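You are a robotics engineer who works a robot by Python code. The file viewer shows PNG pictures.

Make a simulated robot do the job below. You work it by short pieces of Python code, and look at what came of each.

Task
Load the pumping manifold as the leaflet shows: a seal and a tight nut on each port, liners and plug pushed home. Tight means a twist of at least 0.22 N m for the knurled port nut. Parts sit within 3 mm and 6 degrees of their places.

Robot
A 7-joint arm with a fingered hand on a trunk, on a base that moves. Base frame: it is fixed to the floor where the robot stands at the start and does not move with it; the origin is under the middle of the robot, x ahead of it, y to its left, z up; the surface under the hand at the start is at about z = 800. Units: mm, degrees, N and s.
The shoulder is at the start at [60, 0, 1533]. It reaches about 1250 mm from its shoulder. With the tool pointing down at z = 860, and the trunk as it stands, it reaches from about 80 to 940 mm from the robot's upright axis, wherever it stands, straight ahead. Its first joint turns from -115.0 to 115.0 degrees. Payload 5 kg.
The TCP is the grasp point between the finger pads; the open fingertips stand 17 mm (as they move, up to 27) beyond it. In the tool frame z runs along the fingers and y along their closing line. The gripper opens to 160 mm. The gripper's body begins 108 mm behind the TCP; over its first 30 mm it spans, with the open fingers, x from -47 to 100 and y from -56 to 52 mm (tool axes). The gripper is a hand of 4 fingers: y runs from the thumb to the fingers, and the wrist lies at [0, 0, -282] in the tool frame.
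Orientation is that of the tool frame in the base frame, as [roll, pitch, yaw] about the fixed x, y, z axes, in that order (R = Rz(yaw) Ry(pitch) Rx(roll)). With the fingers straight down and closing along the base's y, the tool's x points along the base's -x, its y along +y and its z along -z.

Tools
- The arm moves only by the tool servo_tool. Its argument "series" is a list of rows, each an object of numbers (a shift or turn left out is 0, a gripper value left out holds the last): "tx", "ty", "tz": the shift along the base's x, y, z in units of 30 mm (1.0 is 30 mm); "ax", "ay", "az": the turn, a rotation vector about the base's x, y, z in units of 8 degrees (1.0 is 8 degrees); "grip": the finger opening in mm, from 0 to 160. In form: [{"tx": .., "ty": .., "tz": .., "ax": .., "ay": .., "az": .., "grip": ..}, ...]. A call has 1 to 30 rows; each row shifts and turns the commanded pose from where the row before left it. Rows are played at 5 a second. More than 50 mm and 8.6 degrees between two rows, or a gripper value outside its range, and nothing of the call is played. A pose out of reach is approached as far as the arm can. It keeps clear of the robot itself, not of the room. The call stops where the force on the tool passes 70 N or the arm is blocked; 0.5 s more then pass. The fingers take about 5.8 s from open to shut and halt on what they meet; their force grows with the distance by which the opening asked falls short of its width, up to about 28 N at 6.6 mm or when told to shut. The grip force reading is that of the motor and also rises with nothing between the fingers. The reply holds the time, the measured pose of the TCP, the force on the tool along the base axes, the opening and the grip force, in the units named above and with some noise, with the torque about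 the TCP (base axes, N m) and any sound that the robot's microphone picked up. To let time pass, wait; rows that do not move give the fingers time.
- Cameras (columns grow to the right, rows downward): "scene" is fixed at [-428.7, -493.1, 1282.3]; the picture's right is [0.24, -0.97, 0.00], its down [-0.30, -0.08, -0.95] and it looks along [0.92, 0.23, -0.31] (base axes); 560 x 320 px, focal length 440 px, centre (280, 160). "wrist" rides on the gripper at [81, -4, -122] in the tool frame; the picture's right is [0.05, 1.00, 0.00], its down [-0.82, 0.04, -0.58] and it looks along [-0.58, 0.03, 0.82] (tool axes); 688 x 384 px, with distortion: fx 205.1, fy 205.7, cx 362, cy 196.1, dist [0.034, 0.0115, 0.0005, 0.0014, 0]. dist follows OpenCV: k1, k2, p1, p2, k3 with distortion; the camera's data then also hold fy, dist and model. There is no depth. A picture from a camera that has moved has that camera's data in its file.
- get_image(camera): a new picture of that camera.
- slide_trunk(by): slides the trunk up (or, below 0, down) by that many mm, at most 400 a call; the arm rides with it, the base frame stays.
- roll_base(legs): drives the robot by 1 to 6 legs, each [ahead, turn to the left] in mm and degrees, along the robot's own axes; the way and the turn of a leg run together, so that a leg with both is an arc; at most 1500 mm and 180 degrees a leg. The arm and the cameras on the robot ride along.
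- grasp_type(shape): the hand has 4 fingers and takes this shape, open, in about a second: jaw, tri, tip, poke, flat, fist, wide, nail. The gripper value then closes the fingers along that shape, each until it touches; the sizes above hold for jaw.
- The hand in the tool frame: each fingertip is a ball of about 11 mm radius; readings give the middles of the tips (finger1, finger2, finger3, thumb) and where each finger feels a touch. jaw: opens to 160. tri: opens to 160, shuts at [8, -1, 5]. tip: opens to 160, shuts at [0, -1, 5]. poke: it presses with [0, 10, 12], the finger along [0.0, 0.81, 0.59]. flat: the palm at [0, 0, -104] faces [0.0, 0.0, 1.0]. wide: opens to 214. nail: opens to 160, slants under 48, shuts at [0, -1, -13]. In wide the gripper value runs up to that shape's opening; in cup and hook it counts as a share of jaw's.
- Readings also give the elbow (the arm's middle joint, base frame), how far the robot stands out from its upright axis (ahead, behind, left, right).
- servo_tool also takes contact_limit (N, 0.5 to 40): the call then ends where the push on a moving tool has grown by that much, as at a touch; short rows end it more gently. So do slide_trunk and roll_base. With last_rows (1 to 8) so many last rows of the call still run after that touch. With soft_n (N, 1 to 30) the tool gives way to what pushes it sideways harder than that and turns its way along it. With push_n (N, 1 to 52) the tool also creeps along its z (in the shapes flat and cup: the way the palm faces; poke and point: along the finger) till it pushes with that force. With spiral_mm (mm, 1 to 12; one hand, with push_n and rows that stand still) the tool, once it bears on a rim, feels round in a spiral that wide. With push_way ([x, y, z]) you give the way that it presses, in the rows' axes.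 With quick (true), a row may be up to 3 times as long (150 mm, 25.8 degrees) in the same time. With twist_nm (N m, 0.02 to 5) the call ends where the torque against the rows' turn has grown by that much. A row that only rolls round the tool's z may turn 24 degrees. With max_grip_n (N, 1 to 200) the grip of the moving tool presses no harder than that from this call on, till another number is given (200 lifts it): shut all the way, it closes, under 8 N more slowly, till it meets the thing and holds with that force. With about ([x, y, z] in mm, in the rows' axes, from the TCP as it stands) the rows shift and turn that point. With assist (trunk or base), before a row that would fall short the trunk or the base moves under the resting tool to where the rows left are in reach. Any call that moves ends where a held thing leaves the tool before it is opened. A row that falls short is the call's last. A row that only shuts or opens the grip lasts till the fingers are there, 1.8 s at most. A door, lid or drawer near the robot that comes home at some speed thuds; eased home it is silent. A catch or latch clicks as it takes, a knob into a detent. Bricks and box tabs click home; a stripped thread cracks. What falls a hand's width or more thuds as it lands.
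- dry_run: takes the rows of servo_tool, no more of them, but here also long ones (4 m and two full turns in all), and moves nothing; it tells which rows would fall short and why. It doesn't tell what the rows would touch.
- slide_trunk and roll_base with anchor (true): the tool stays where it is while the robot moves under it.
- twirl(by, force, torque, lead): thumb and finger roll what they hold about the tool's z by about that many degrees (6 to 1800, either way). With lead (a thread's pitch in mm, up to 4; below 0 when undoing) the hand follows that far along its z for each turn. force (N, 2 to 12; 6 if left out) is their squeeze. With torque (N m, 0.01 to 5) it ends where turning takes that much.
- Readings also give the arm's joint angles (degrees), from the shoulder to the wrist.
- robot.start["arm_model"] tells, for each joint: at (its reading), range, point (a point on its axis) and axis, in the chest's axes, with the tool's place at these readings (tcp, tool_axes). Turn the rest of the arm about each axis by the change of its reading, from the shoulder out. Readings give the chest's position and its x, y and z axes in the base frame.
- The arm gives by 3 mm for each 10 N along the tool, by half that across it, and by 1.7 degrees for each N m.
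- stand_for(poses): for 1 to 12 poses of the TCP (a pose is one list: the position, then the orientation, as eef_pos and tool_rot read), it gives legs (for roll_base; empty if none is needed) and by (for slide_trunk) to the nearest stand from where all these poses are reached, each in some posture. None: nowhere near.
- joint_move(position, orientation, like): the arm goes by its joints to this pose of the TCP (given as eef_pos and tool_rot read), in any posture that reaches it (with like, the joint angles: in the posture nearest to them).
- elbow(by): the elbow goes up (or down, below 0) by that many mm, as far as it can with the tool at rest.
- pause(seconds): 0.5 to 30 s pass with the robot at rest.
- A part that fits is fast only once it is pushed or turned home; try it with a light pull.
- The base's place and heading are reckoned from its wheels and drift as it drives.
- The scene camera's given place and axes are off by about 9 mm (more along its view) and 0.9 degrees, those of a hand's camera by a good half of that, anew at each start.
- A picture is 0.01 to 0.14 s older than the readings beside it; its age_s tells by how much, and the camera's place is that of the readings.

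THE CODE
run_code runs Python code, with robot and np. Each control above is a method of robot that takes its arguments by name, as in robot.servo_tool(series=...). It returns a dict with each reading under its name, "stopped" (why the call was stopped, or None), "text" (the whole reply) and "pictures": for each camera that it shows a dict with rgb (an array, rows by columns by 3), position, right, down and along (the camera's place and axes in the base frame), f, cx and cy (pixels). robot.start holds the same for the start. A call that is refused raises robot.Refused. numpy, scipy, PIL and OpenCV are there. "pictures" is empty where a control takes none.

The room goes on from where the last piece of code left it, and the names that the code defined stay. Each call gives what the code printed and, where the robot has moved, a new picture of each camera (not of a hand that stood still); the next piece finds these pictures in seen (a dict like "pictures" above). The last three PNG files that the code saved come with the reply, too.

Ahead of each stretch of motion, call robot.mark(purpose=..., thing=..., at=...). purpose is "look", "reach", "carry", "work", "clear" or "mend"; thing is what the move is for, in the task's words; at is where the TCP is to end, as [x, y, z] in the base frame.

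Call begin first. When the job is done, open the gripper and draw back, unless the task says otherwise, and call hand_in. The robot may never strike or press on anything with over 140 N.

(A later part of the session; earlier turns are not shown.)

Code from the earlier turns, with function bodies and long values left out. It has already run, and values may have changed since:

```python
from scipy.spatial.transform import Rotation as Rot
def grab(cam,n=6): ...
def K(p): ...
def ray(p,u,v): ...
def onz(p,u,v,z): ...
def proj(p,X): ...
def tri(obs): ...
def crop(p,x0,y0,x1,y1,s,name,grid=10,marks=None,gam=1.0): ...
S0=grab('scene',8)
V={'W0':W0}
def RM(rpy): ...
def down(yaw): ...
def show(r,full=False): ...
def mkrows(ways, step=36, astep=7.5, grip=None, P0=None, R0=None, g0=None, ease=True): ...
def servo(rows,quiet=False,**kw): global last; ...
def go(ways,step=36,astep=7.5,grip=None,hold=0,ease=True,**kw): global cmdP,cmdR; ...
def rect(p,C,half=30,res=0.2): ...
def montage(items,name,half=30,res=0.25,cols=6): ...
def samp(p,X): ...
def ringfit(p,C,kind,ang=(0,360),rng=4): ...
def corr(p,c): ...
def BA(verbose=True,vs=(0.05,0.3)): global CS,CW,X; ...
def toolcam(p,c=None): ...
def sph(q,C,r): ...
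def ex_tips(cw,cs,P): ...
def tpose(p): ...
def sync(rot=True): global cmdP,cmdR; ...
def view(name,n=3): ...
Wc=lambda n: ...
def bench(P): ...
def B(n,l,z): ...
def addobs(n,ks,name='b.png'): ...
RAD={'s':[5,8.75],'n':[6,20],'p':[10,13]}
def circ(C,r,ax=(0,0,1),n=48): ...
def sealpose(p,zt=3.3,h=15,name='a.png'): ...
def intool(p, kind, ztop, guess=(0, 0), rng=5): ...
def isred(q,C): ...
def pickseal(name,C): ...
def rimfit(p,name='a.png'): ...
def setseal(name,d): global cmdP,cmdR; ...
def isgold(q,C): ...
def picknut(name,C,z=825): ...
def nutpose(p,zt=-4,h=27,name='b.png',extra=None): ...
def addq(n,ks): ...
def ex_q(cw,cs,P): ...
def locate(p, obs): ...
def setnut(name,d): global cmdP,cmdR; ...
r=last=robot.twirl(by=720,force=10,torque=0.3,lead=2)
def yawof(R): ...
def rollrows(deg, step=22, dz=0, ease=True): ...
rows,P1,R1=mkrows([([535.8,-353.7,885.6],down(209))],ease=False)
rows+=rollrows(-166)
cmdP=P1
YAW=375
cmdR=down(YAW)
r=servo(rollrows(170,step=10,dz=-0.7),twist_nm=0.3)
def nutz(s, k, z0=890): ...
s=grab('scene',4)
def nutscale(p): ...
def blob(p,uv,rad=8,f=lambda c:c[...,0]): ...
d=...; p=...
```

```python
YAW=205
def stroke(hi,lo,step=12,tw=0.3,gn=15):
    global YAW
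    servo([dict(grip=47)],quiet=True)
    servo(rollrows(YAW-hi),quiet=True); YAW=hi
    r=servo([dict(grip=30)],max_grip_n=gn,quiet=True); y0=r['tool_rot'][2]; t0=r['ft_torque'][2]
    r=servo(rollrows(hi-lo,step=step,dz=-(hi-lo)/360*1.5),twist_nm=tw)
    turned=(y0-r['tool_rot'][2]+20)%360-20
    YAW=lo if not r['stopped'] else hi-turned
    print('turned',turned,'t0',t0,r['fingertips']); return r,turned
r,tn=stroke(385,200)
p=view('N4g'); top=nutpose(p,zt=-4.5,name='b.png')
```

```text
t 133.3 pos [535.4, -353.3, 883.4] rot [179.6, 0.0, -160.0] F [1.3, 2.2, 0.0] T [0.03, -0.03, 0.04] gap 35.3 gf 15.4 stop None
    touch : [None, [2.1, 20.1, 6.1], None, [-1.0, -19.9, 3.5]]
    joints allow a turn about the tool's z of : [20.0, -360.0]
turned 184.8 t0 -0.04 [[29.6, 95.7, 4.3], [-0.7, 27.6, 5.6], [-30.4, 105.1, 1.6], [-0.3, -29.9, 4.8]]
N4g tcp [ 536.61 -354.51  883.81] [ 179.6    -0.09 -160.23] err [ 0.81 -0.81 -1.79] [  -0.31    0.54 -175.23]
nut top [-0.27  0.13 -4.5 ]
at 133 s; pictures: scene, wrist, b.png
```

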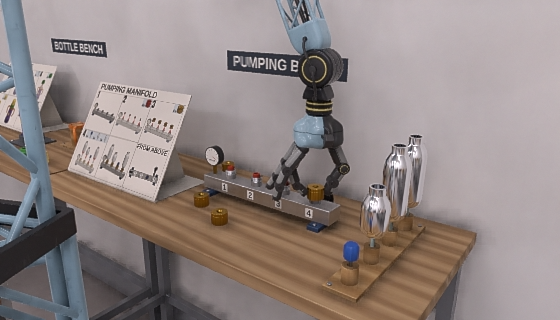

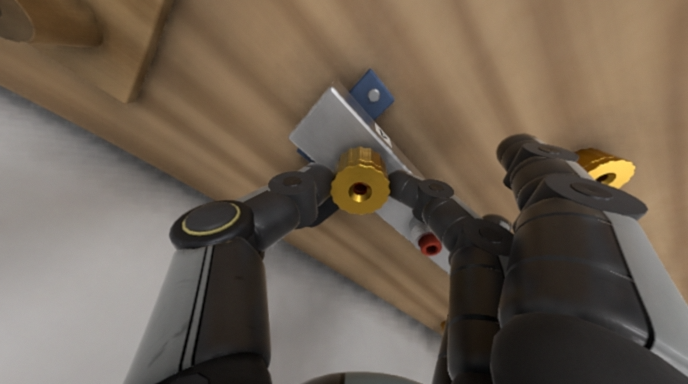

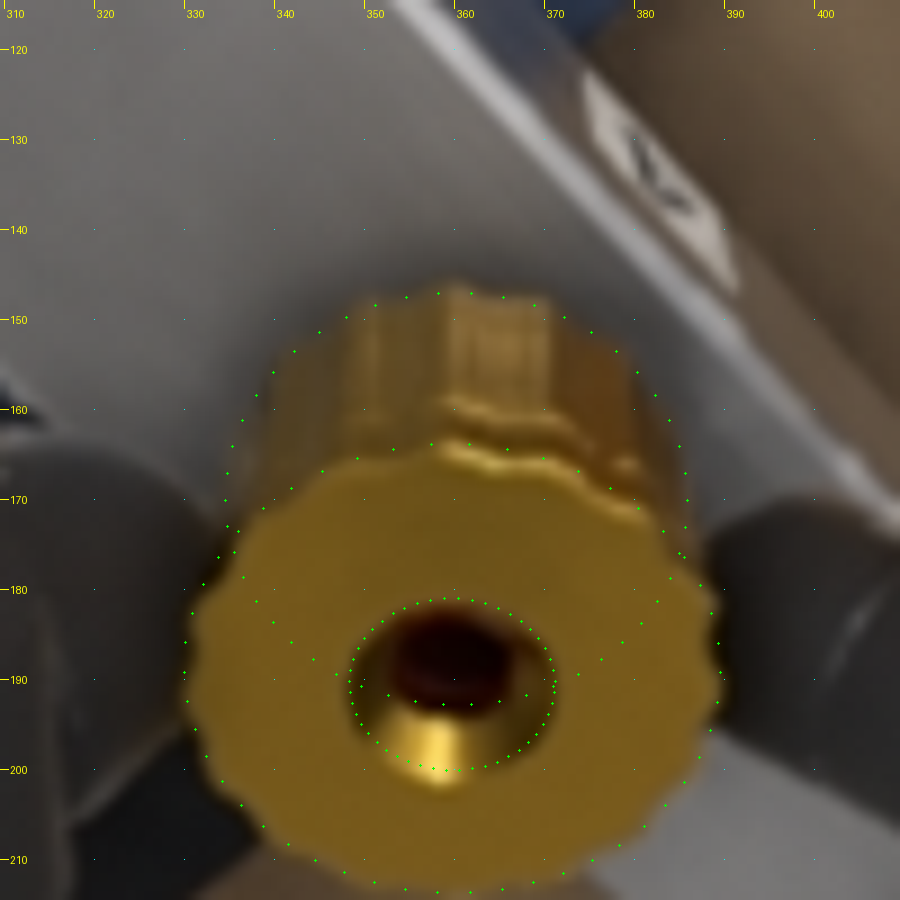

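```python
r,tn=stroke(385,205,step=9)
p=view('N4h'); top=nutpose(p,zt=-4.5,name='b.png'); s=grab('scene',4); print(nutz(s,'p4'))
```

```text
t 144.2 pos [535.1, -353.0, 884.7] rot [179.5, 0.0, -112.5] F [-0.3, -0.3, -0.6] T [0.05, 0.02, 0.16] gap 34.8 gf 15.1 stop stopped in row 17: the torque grew by the amount asked; the commanded pose is now the measured one
    touch : [None, [-0.8, 20.0, 6.3], None, [1.6, -19.4, 3.6]]
    joints allow a turn about the tool's z of : [70.0, -360.0]
    stopped in row 17 : the torque grew by the amount asked; the commanded pose is now the measured one
turned 137.7 t0 0.04 [[30.1, 94.1, 4.2], [-0.9, 26.9, 6.3], [-29.8, 95.9, 5.1], [-0.5, -29.1, 4.1]]
N4h tcp [ 536.56 -353.87  883.28] [ 179.41   -0.05 -112.55] err [ 0.76 -0.17 -2.32] [  -0.53    0.51 -127.55]
nut top [ 0.79  0.27 -4.5 ]
(886.89, 887.28)
at 144 s; pictures: scene, wrist, b.png
```

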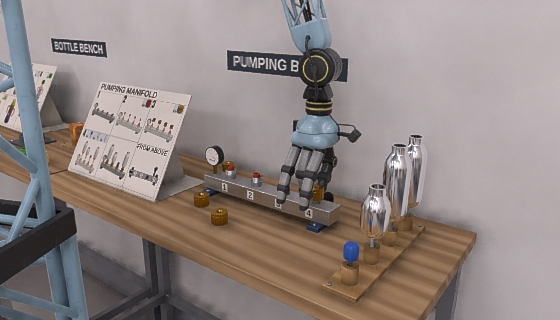

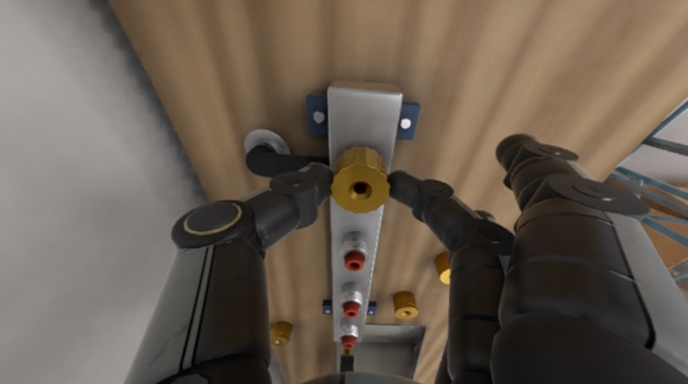

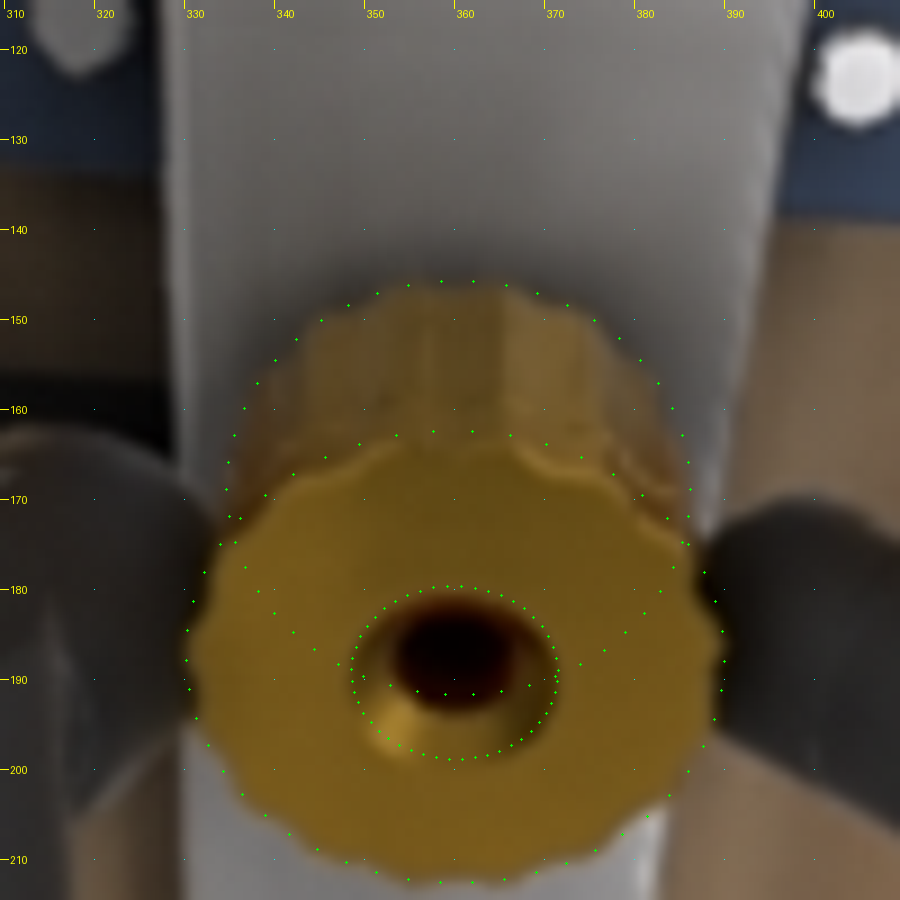

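```python
r=servo(rollrows(3,step=1.5,ease=False)+[dict(az=0.)]*2,twist_nm=0.22); print(r['fingertips'])
p=view('N4i'); top=nutpose(p,zt=-3.5,name='b.png')
```

```text
t 145.3 pos [535.2, -353.0, 884.7] rot [179.5, 0.0, -114.4] F [0.4, -0.1, 0.5] T [-0.01, 0.06, 0.29] gap 34.9 gf 14.8 stop stopped in row 4: the torque grew by the amount asked; the commanded pose is now the measured one
    mean force : [0.06, 0.29, -0.64]
    touch : [None, [-0.2, 20.4, 5.8], None, [0.5, -20.3, 4.2]]
    joints allow a turn about the tool's z of : [60.0, -360.0]
    stopped in row 4 : the torque grew by the amount asked; the commanded pose is now the measured one
[[30.1, 94.1, 4.2], [-0.9, 26.9, 6.3], [-29.8, 95.9, 5.1], [-0.5, -29.1, 4.1]]
N4i tcp [ 535.38 -354.39  885.34] [ 179.36   -0.15 -114.36] err [-0.42 -0.69 -0.26] [  -0.67    0.49 -129.36]
nut top [ 0.12  0.29 -3.5 ]
at 145 s; pictures: scene, wrist, b.png
```

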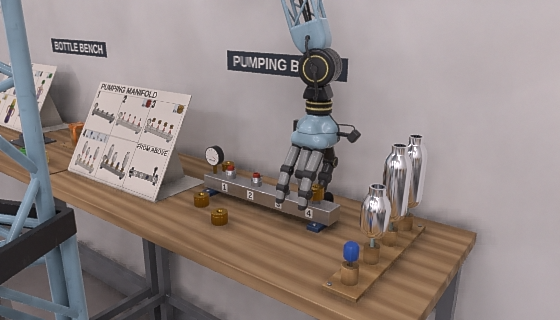

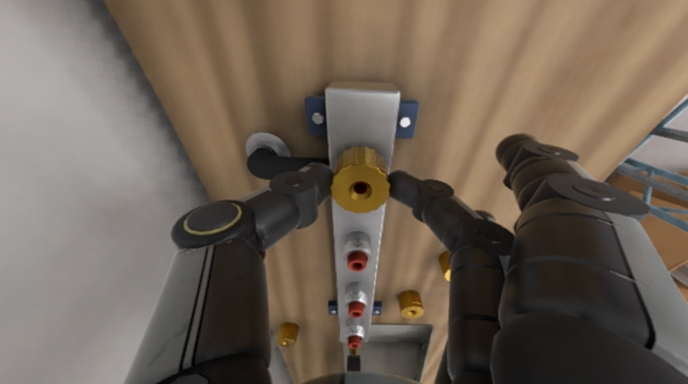

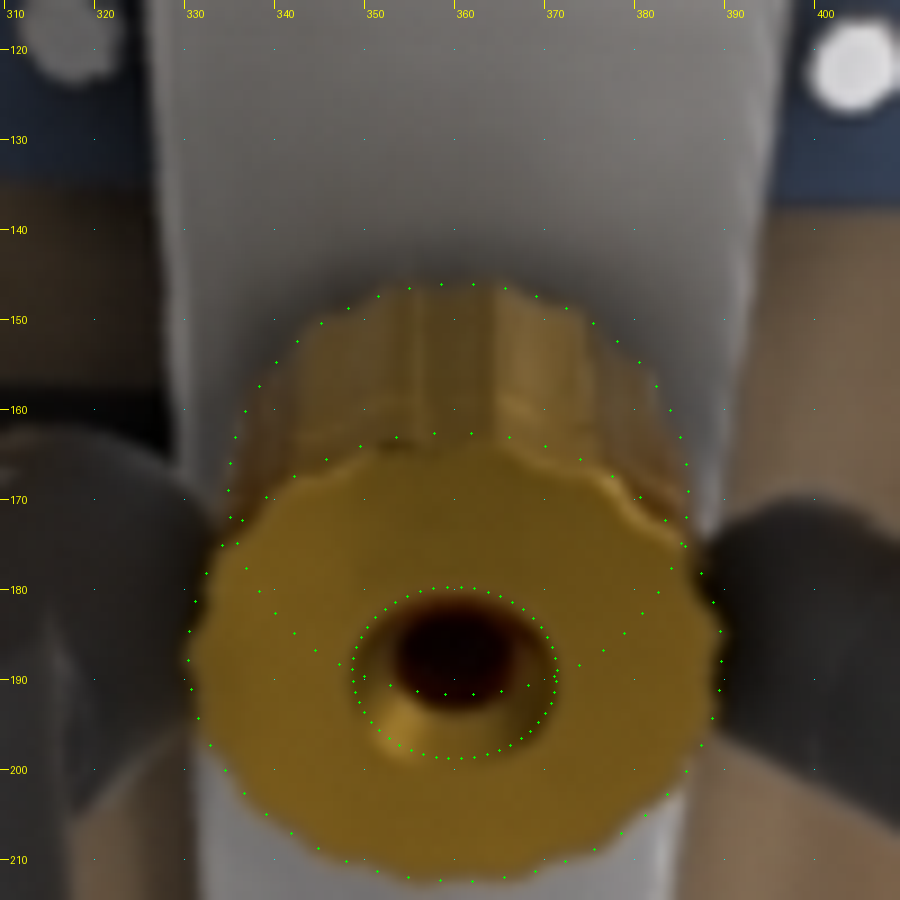

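```python
def resync():
    global cmdP,cmdR
    p=robot.get_image(camera='wrist')['pictures']['wrist']; P,R=tpose(p)
    cmdP=(P+np.array(last['eef_pos']))/2; cmdR=Rot.concatenate([R,RM(last['tool_rot'])]).mean()
robot.mark(purpose='clear',thing='port nut',at=[535,-354,920])
r=servo([dict(grip=57)]); resync()
robot.mark(purpose='reach',thing='port nut',at=[471,-135,825])
T=np.r_[X['nB'][:2],856]
r=go([(cmdP+[0,0,32],None),(B(-80,-200,915),down(272)),(T+[2,-6,12],down(297)),(T,None)],hold=1)
p=view('NB1'); q,C=intool(p,'n',828.3); print(C,isgold(q,C)); crop(p,290,120,430,220,6,'a.png',marks=proj(q,circ(C,20))); print(r['joint angles'],r['fingertips'])
```

```text
t 147.0 pos [535.2, -353.1, 884.5] rot [179.5, 0.1, -115.0] F [0.1, 0.8, 0.4] T [0.03, 0.0, 0.03] gap 56.4 gf 0.0 stop None
    mean force : [-0.11, 0.28, 0.56]
    joints allow a turn about the tool's z of : [60.0, -360.0]
t 149.8 pos [467.8, -135.6, 858.6] rot [180.0, -0.1, -63.1] F [-0.1, 0.7, 1.0] T [0.01, 0.0, 0.04] gap 56.4 gf 0.0 stop None
    joints allow a turn about the tool's z of : [140.0, -360.0]
NB1 tcp [ 468.92 -135.82  857.37] [179.9   -0.24 -63.1 ] err [-1.79 -0.41  1.37] [-0.26 -0.02 -0.1 ]
[ 2.14 -2.28 28.69] 1.0
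[37.1, 80.4, 17.0, 116.1, 47.6, -23.2, 73.8] [[30.1, 121.6, -12.2], [0.1, 39.0, 5.7], [-29.6, 125.4, -14.9], [0.4, -41.2, 4.5]]
at 150 s; pictures: scene, wrist, a.png
```

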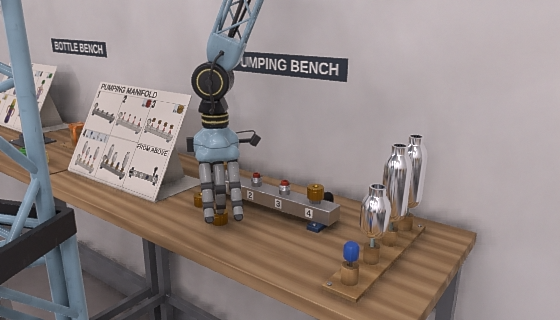

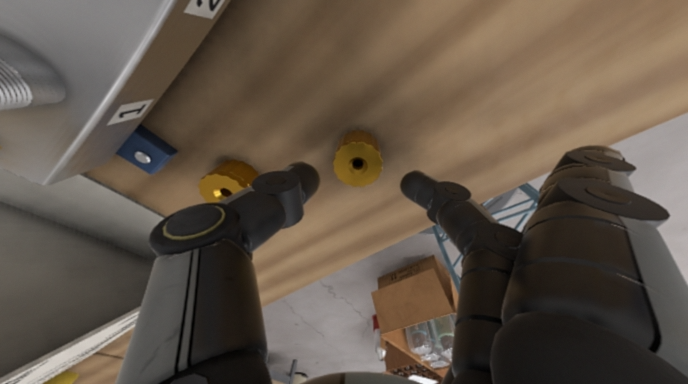

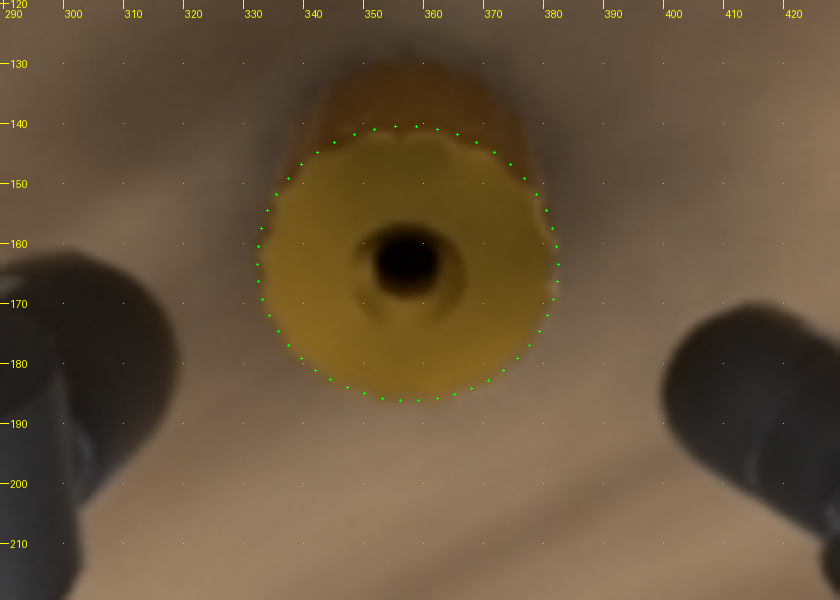

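```python
for i in range(1,5): X['m%d'%i]=np.r_[X['p%d'%i][:2],887.7]
RAD['m']=RAD['n']
def picknut(name,C,z=824.3):
    d=cmdR.apply([C[0]+0.1,C[1]-0.2,0]); T=cmdP+d; T[2]=z
    go([(T,None)],step=14)
    p=view(name); q,C=intool(p,'n',828.3); g=isgold(q,C); print(C,g)
    crop(p,290,120,430,220,6,'a.png',marks=proj(q,circ(C,20)))
    if g<0.9 or abs(C[0])>2.2: return False
    r=servo([dict(grip=30),dict(grip=30)],max_grip_n=9); print(r['fingertips'])
    return 32<r['finger_gap']<43
def autoloc(p,ks,name=None):
    q=corr(p,CW); obs={}; it=[]
    for k in ks:
        if k[0] in 'qmn':
            C=ringfit(q,X[k],{'q':'s','m':'n','n':'n'}[k[0]]); obs[k]=proj(q,C)[0]; it.append((k,q,C,RAD[k[0]]))
        else:
            obs[k]=blob(p,blob(p,proj(q,X[k])[0])); it.append((k,q,onz(q,*obs[k],X[k][2]),[4.5]))
    if name: montage(it,name,res=0.2)
    return locate(p,obs)
if picknut('NB2',C,z=823.5):
    p=view('NB3'); top=nutpose(p,zt=-3.5,name='b.png')
    robot.mark(purpose='carry',thing='port nut',at=[570,-271,890])
    T=X['p3']-cmdR.apply([top[0],top[1],0])+[1.2,0,0]; T[2]=912
    r=go([(cmdP+[1,-1,45],None),(B(-80,-135,918),None),(T+[-6,6,10],None),(T,None)],step=30,hold=1)
    p=view('N3a'); q=corr(p,CW); top=nutpose(p,zt=-3.5,name='c.png',extra=proj(q,circ(X['p3']-[0,0,25],13.2)))
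    print('nut-port',p['P']+p['R'].apply(top)-X['p3'],p['eef']+p['R'].apply(top)-X['p3'])
```

```text
t 151.2 pos [473.7, -135.9, 823.1] rot [180.0, -0.1, -63.1] F [0.2, -0.3, -0.7] T [0.02, 0.0, -0.03] gap 56.4 gf 0.1 stop None
    joints allow a turn about the tool's z of : [140.0, -360.0]
NB2 tcp [ 473.51 -135.5   823.32] [179.88  -0.2  -63.07] err [-0.43  0.79 -0.18] [-0.23  0.02 -0.07]
[-0.75  1.93 -4.94] 1.0
t 152.7 pos [473.5, -135.9, 823.1] rot [180.0, -0.1, -63.1] F [0.2, -0.2, -0.2] T [-0.02, -0.03, 0.0] gap 37.1 gf 8.6 stop None
    mean force : [-0.34, -0.09, -0.1]
    touch : [None, [-0.2, 18.6, 5.4], None, [0.3, -18.8, 3.1]]
    joints allow a turn about the tool's z of : [140.0, -360.0]
[[29.5, 104.9, 0.0], [0.9, 27.0, 6.0], [-29.9, 104.6, -0.7], [-0.1, -29.7, 3.0]]
NB3 tcp [ 473.38 -135.43  823.22] [179.85  -0.21 -63.08] err [-0.56  0.86 -0.28] [-0.25  0.04 -0.08]
nut top [-1.81  0.27 -3.5 ]
t 155.3 pos [573.1, -272.5, 912.0] rot [180.0, 0.0, -63.1] F [-0.9, -1.2, -1.5] T [-0.01, -0.02, 0.0] gap 37.1 gf 9.2 stop None
    touch : [None, [0.2, 19.2, 4.9], None, [-0.1, -20.1, 3.6]]
    joints allow a turn about the tool's z of : [110.0, -360.0]
N3a tcp [ 573.07 -273.42  912.08] [179.78  -0.09 -63.03] err [ 0.19 -1.31  0.08] [-0.18  0.16 -0.03]
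nut top [-1.77  0.18 -3.5 ]
nut-port [ 1.49 -1.3  43.18] [ 1.52 -0.39 43.09]
at 155 s; pictures: scene, wrist, a.png, b.png, c.png
```

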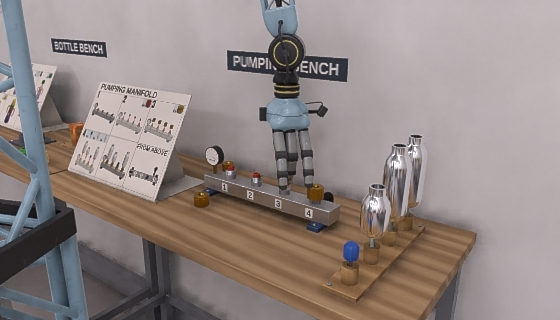

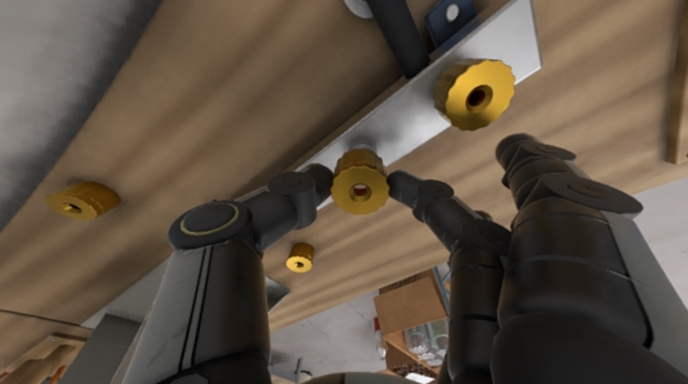

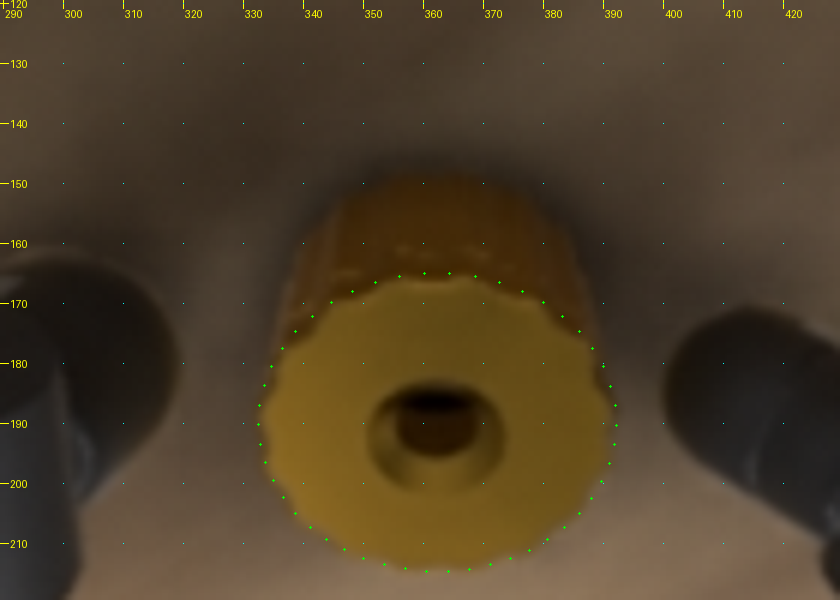

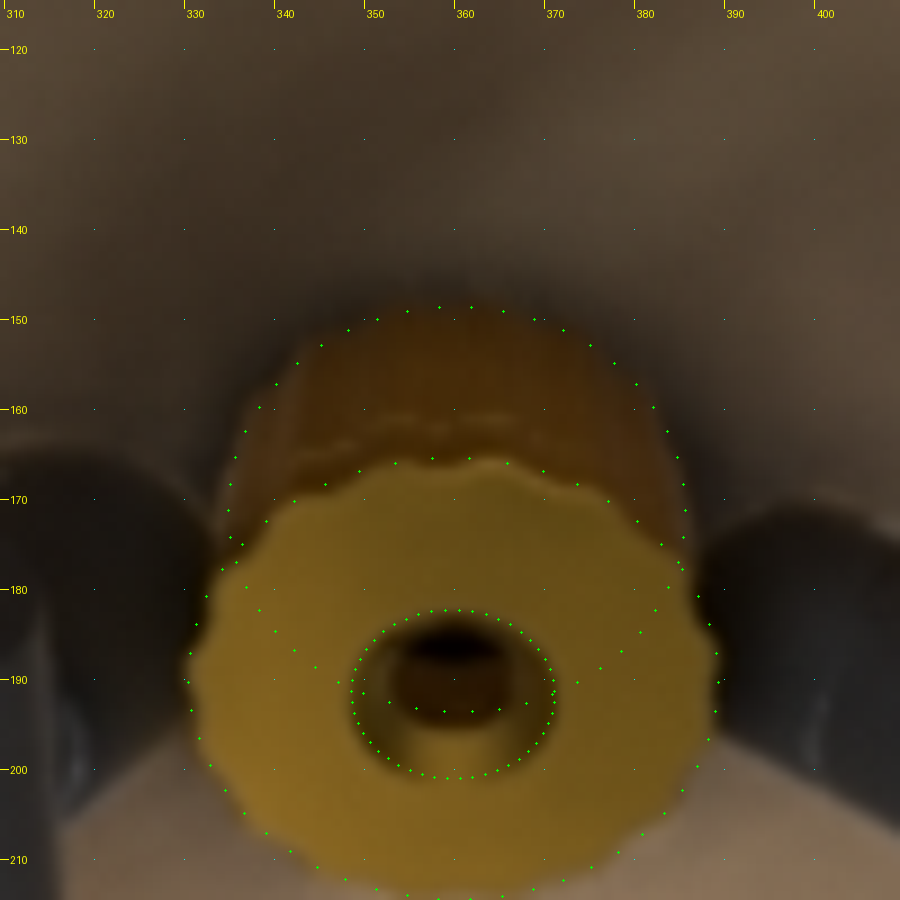

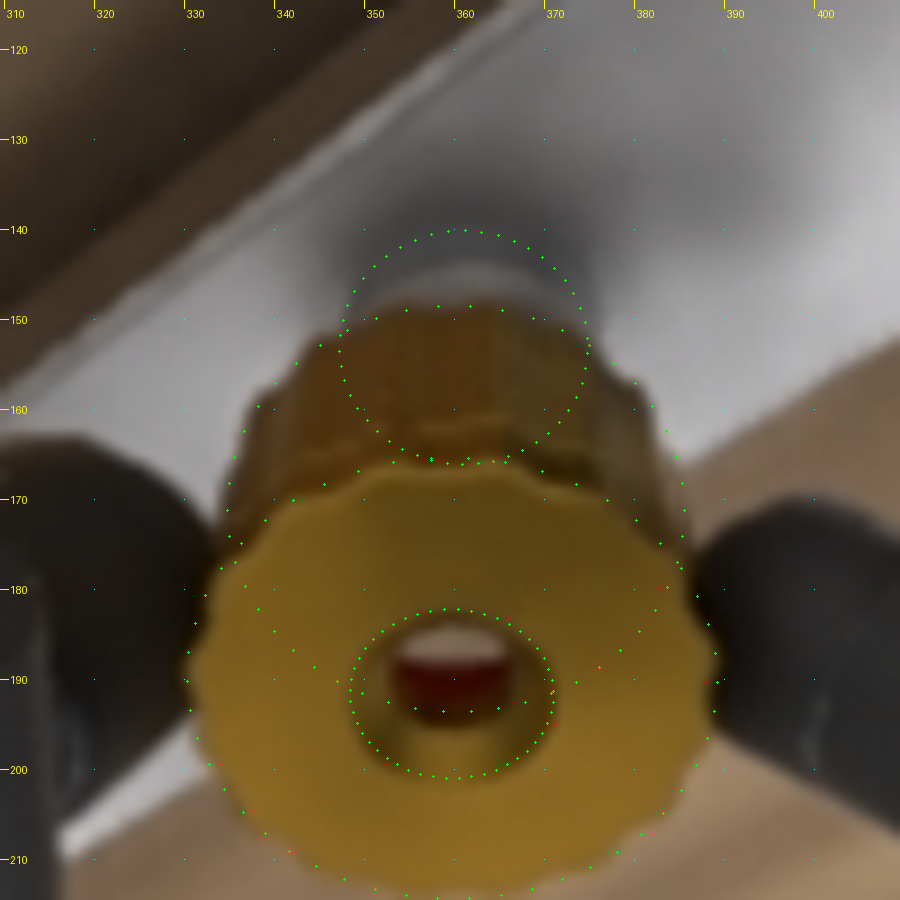

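```python
p=V['N3a']; top=ringfit(toolcam(p),np.array([0,0,-5.]),'n')
P=autoloc(p,['m4','footb','nC'],'c.png'); e=P+p['R'].apply(top)-X['p3']; print(top,P,'nut-port',e)
q=corr(p,CW); q['position']=q['position']+P-p['P']; print('nD',ringfit(q,X['nD'],'n',rng=6),X['nD'])
if np.linalg.norm(e[:2])<3: top=setnut('N3b',-e)
```

```text
locate [ 0.81  1.59 -0.61] res [-0.4  -0.5   0.02  0.34  0.24  0.58]
[-0.79  0.11 -5.  ] [ 573.87 -271.83  911.48] nut-port [ 2.81 -0.55 44.07]
nD [819.61 -30.84 828.06] [820.38 -29.41 828.06]
t 157.6 pos [570.3, -271.5, 889.8] rot [180.0, -0.1, -63.1] F [0.9, -0.4, -2.4] T [0.01, -0.02, -0.04] gap 37.0 gf 9.3 stop stopped in row 9: the force on the tool changed by as much as was asked; the commanded pose now lies on the row's line, as far along as the tool got
    touch : [None, [-0.1, 19.1, 5.4], None, [0.6, -20.1, 3.0]]
    joints allow a turn about the tool's z of : [110.0, -360.0]
    stopped in row 9 : the force on the tool changed by as much as was asked; the commanded pose now lies on the row's line, as far along as the tool got
N3b tcp [ 572.7  -271.37  888.99] [179.89  -0.15 -63.25] err [ 2.63  0.19 -0.81] [-0.19  0.03 -0.25]
nut top [-1.53 -0.17 -3.2 ]
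at 158 s; pictures: scene, wrist, c.png, b.png, a.png
```

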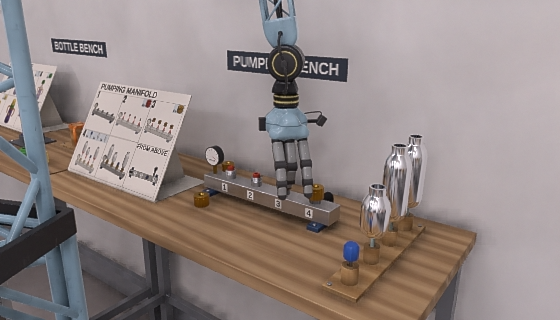

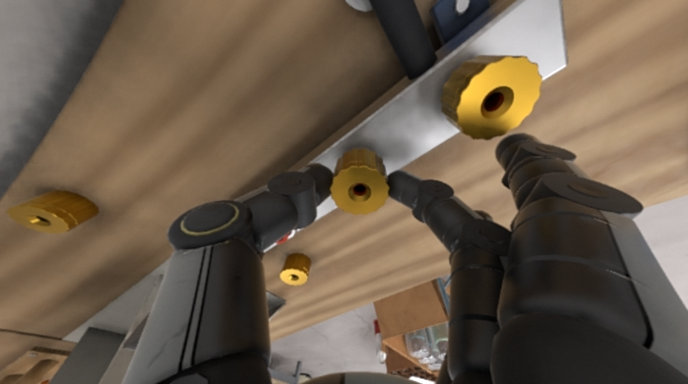

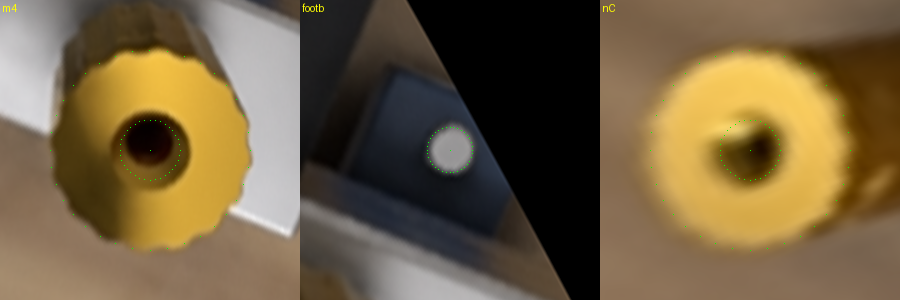

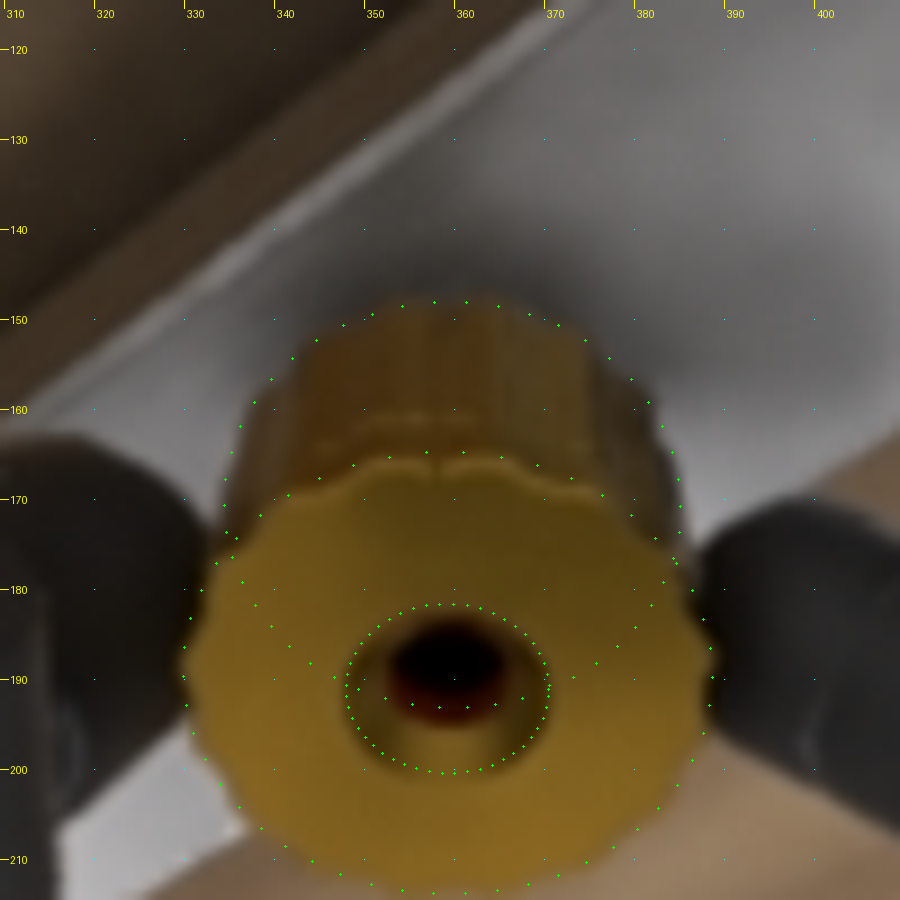

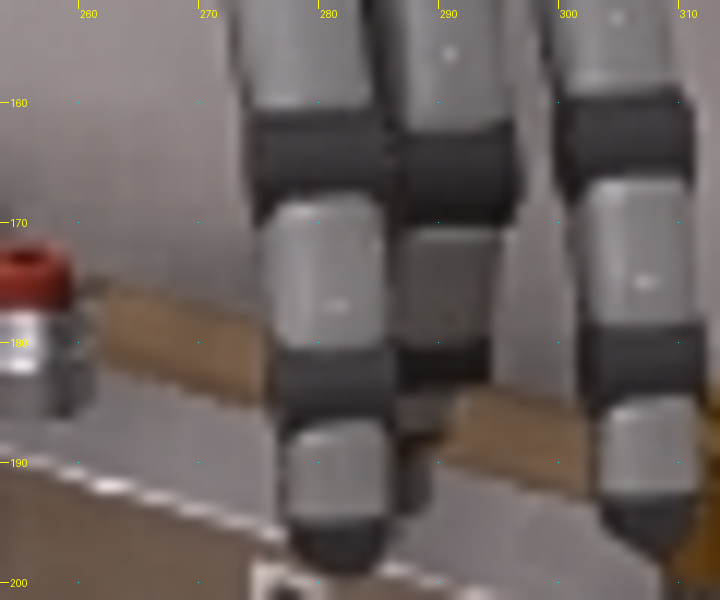

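```python
robot.mark(purpose='work',thing='port nut',at=[570,-271,884])
def turn(lo,step=17,tw=0.15,extra=0):
    global YAW,TOT
    y0=last['tool_rot'][2]; a=YAW-lo
    r=servo(rollrows(a,step=step,dz=-a/360*1.5-extra),twist_nm=tw,quiet=True)
    turned=(y0-r['tool_rot'][2]+20)%360-20; TOT+=turned
    YAW=lo if not r['stopped'] else YAW-turned
    print('tot %.0f'%TOT,r['t'],r['eef_pos'],r['tool_rot'],'F',r['force'],'T',r['ft_torque'],r['finger_gap'],r.get('touch'),r['stopped'],[ (k,r[k]) for k in r if 'sound' in k or 'heard' in k]); return r
def regrip(hi,gn=9,shift=None):
    global YAW
    servo([dict(grip=47)],quiet=True)
    rows=rollrows(YAW-hi)
    if shift is not None:
        rows=[dict(tx=float(shift[0]/30),ty=float(shift[1]/30),tz=float(shift[2]/30),az=1.0)]+rollrows(YAW+8-hi)
    servo(rows,quiet=True); YAW=hi
    return servo([dict(grip=30)],max_grip_n=gn,quiet=True)
YAW=297; TOT=0
r=turn(195,extra=0.8)
for i in range(2):
    if r['stopped']: break
    regrip(297); r=turn(195)
p=view('N3c'); top=nutpose(p,zt=-4.5,name='b.png'); s=grab('scene',4); print(nutz(s,'p3')); crop(s,230,150,340,215,10,'a.png')
```

```text
tot 102 159.4 [568.1, -270.7, 888.9] [-179.9, 0.1, -164.8] F [-1.5, 2.5, -1.2] T [0.04, 0.04, 0.04] 37.0 [None, [-0.8, 20.0, 5.1], None, [0.0, -19.3, 4.1]] None []
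tot 204 166.6 [570.0, -270.5, 887.5] [179.9, 0.0, -165.1] F [0.8, -1.3, -0.6] T [0.07, 0.04, 0.03] 34.6 [None, [0.9, 19.4, 6.3], None, [-0.5, -19.3, 2.9]] None []
tot 306 173.3 [570.9, -270.7, 887.7] [-179.9, 0.0, -165.2] F [1.5, 0.9, -0.2] T [-0.01, 0.03, 0.02] 35.5 [None, [-1.0, 19.5, 5.4], None, [1.6, -19.7, 3.5]] None []
N3c tcp [ 570.56 -271.74  887.44] [-179.81   -0.03 -165.26] err [ 0.48 -0.18 -2.36] [  -0.12   -0.19 -102.26]
nut top [-0.74  0.16 -4.5 ]
(891.28, 891.11)
at 173 s; pictures: scene, wrist, b.png, a.png
```

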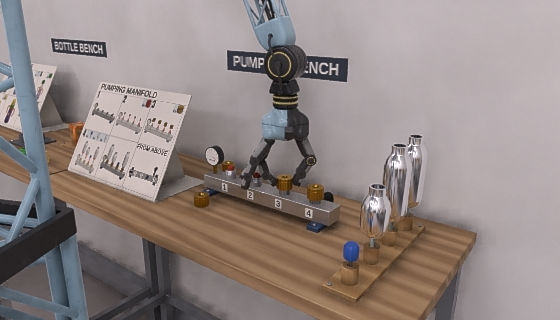

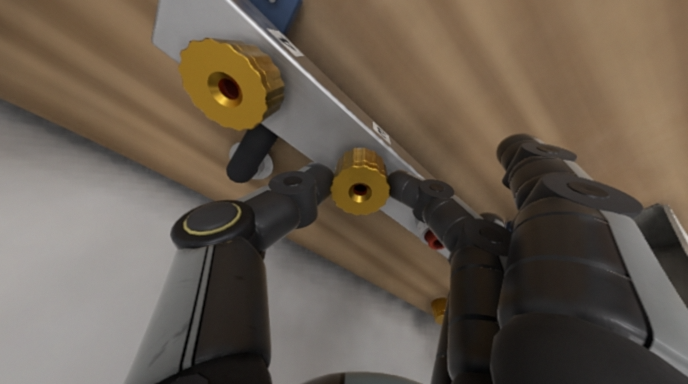

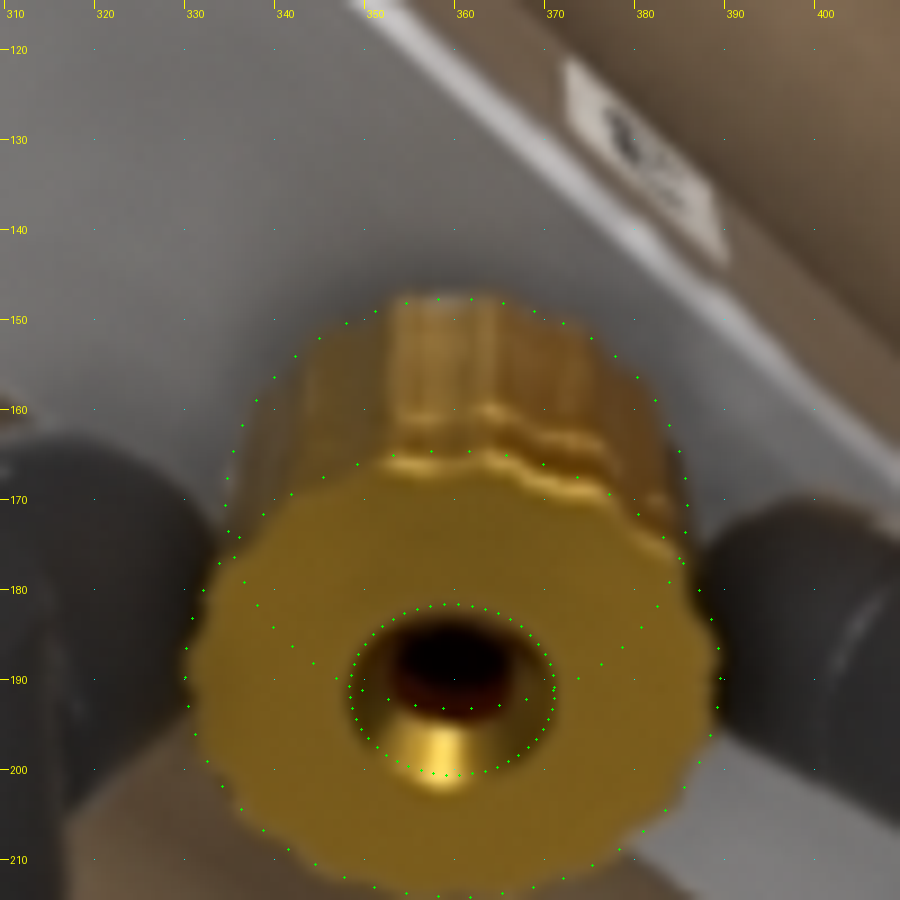

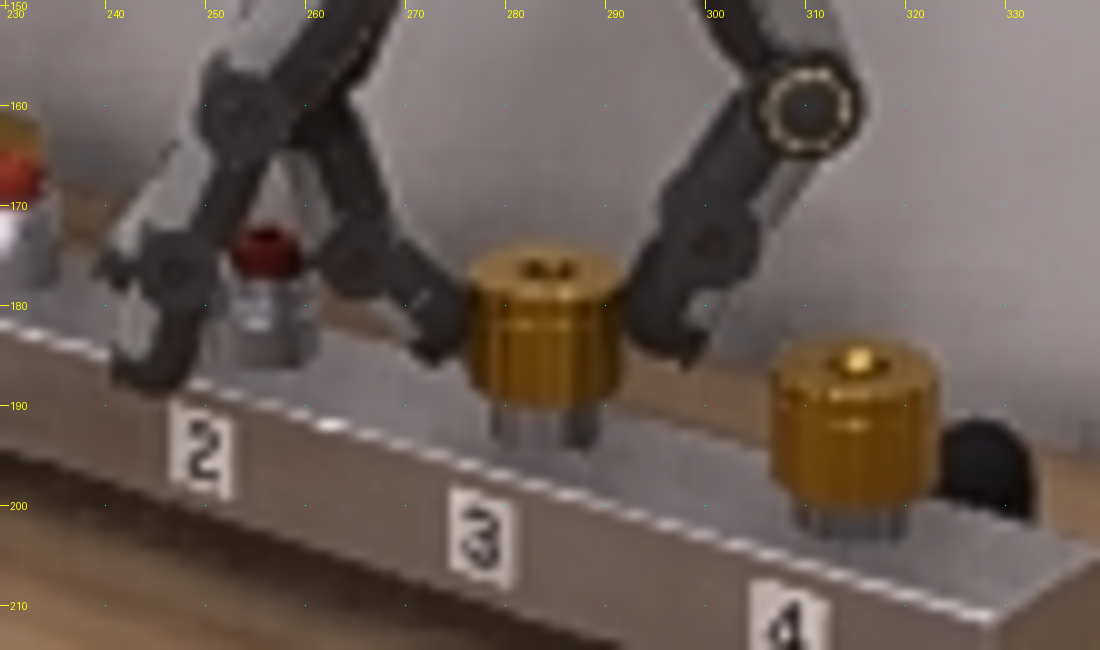

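```python
while TOT<1080:
    regrip(297); r=turn(195,step=21 if TOT<900 else 15)
    if r['stopped']: break
p=view('N3d'); top=nutpose(p,zt=-4.5,name='b.png'); s=grab('scene',4); print(nutz(s,'p3'),nutz(s,'p4'))
```

```text
tot 408 180.1 [570.6, -271.0, 887.4] [179.8, 0.0, -165.2] F [-1.0, 2.4, 0.9] T [0.08, 0.05, 0.05] 34.5 [None, [-0.8, 18.5, 5.3], None, [-1.1, -18.8, 4.4]] None []
tot 510 186.5 [569.0, -270.8, 887.7] [-179.9, 0.1, -165.2] F [-0.4, 0.8, -0.1] T [0.06, 0.0, 0.06] 35.3 [None, [0.5, 20.0, 6.6], None, [-2.0, -19.5, 4.2]] None []
tot 612 192.9 [571.2, -270.0, 886.4] [179.9, -0.4, -165.4] F [1.7, 2.3, 2.7] T [0.08, 0.02, 0.03] 35.4 [None, [-1.0, 19.8, 6.0], None, [1.0, -20.1, 2.0]] None []
tot 715 199.4 [569.8, -270.5, 886.4] [179.9, 0.0, -165.3] F [3.7, 1.3, 0.7] T [0.05, -0.01, 0.01] 34.6 [None, [0.4, 18.2, 5.9], None, [-0.2, -20.4, 3.7]] None []
tot 817 205.8 [569.1, -270.8, 885.9] [179.8, -0.1, -165.5] F [1.8, 0.6, -0.1] T [-0.03, -0.02, 0.0] 36.5 [None, [0.2, 19.6, 5.1], None, [-2.1, -19.7, 3.8]] None []
tot 919 212.2 [569.9, -270.0, 884.6] [179.8, 0.2, -165.0] F [0.8, 2.2, 0.8] T [0.05, 0.02, 0.0] 35.7 [None, [-1.6, 19.1, 6.2], None, [0.9, -20.0, 4.5]] None []
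tot 1021 219.1 [569.0, -270.6, 884.5] [179.8, -0.1, -165.2] F [-3.0, 1.6, -0.7] T [0.07, 0.0, 0.04] 34.8 [None, [1.1, 19.5, 6.0], None, [-1.5, -20.0, 1.8]] None []
tot 1123 225.7 [568.3, -270.6, 884.2] [179.9, -0.1, -165.0] F [-0.1, 2.8, 0.5] T [0.09, 0.01, 0.09] 34.1 [None, [0.4, 19.4, 6.4], None, [-1.2, -20.0, 1.3]] None []
N3d tcp [ 569.07 -270.48  884.13] [ 179.83   -0.06 -164.95] err [-1.01  1.07 -5.67] [   0.02    0.21 -101.95]
nut top [-1.86 -0.04 -4.5 ]
(888.42, 887.79) (888.53, 887.46)
at 226 s; pictures: scene, wrist, b.png
```

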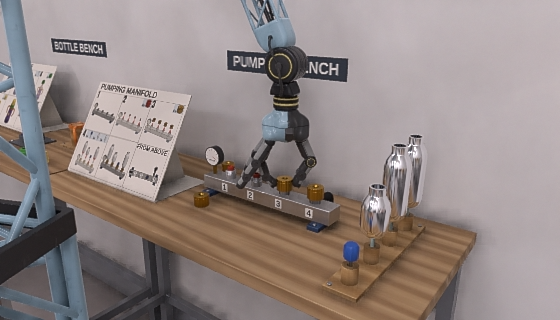

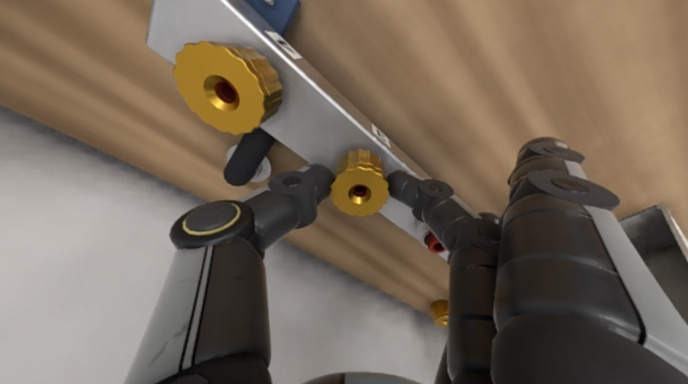

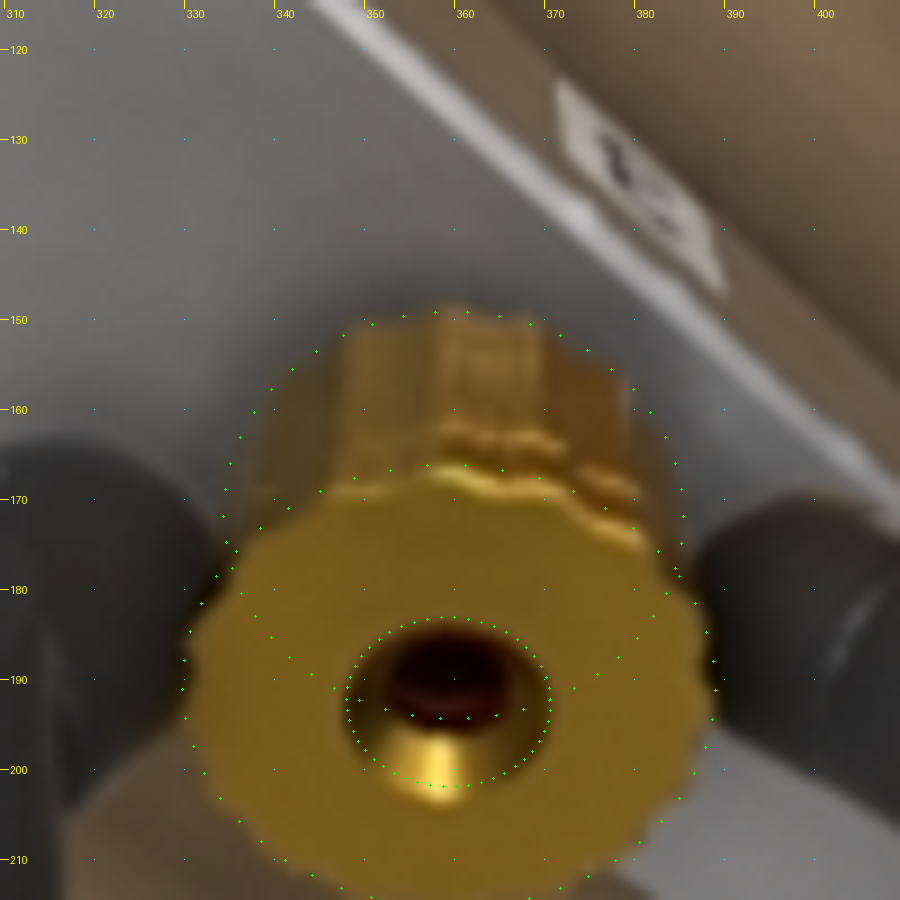

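```python
print(last['fingertips'])
r=regrip(297,gn=15,shift=[0.8,0.3,0]); print(r['ft_torque'])
r=turn(195,step=8,tw=0.32); print(r['fingertips'])
p=view('N3e'); top=nutpose(p,zt=-4.5,name='b.png'); s=grab('scene',4); print(nutz(s,'p3'),nutz(s,'p4'))
```

```text
[[29.7, 106.1, 0.0], [0.4, 28.0, 5.6], [-30.2, 101.6, 3.1], [0.7, -29.9, 4.7]]
[-0.01, 0.03, 0.06]
tot 1225 234.8 [567.5, -271.5, 884.1] [179.9, -0.5, -164.7] F [-7.9, -1.5, 0.4] T [0.0, 0.08, 0.18] 33.7 [None, [-1.6, 20.0, 6.1], None, [-1.0, -18.8, 4.4]] None []
[[30.0, 96.1, 5.3], [-0.6, 27.2, 6.0], [-29.9, 95.1, 4.0], [0.1, -29.5, 3.9]]
N3e tcp [ 568.03 -272.33  884.2 ] [ 179.93   -0.5  -164.79] err [-2.04 -0.78 -5.6 ] [  -0.5     0.3  -101.79]
nut top [-3.5   0.46 -4.5 ]
(888.46, 887.86) (888.82, 887.5)
at 235 s; pictures: scene, wrist, b.png
```

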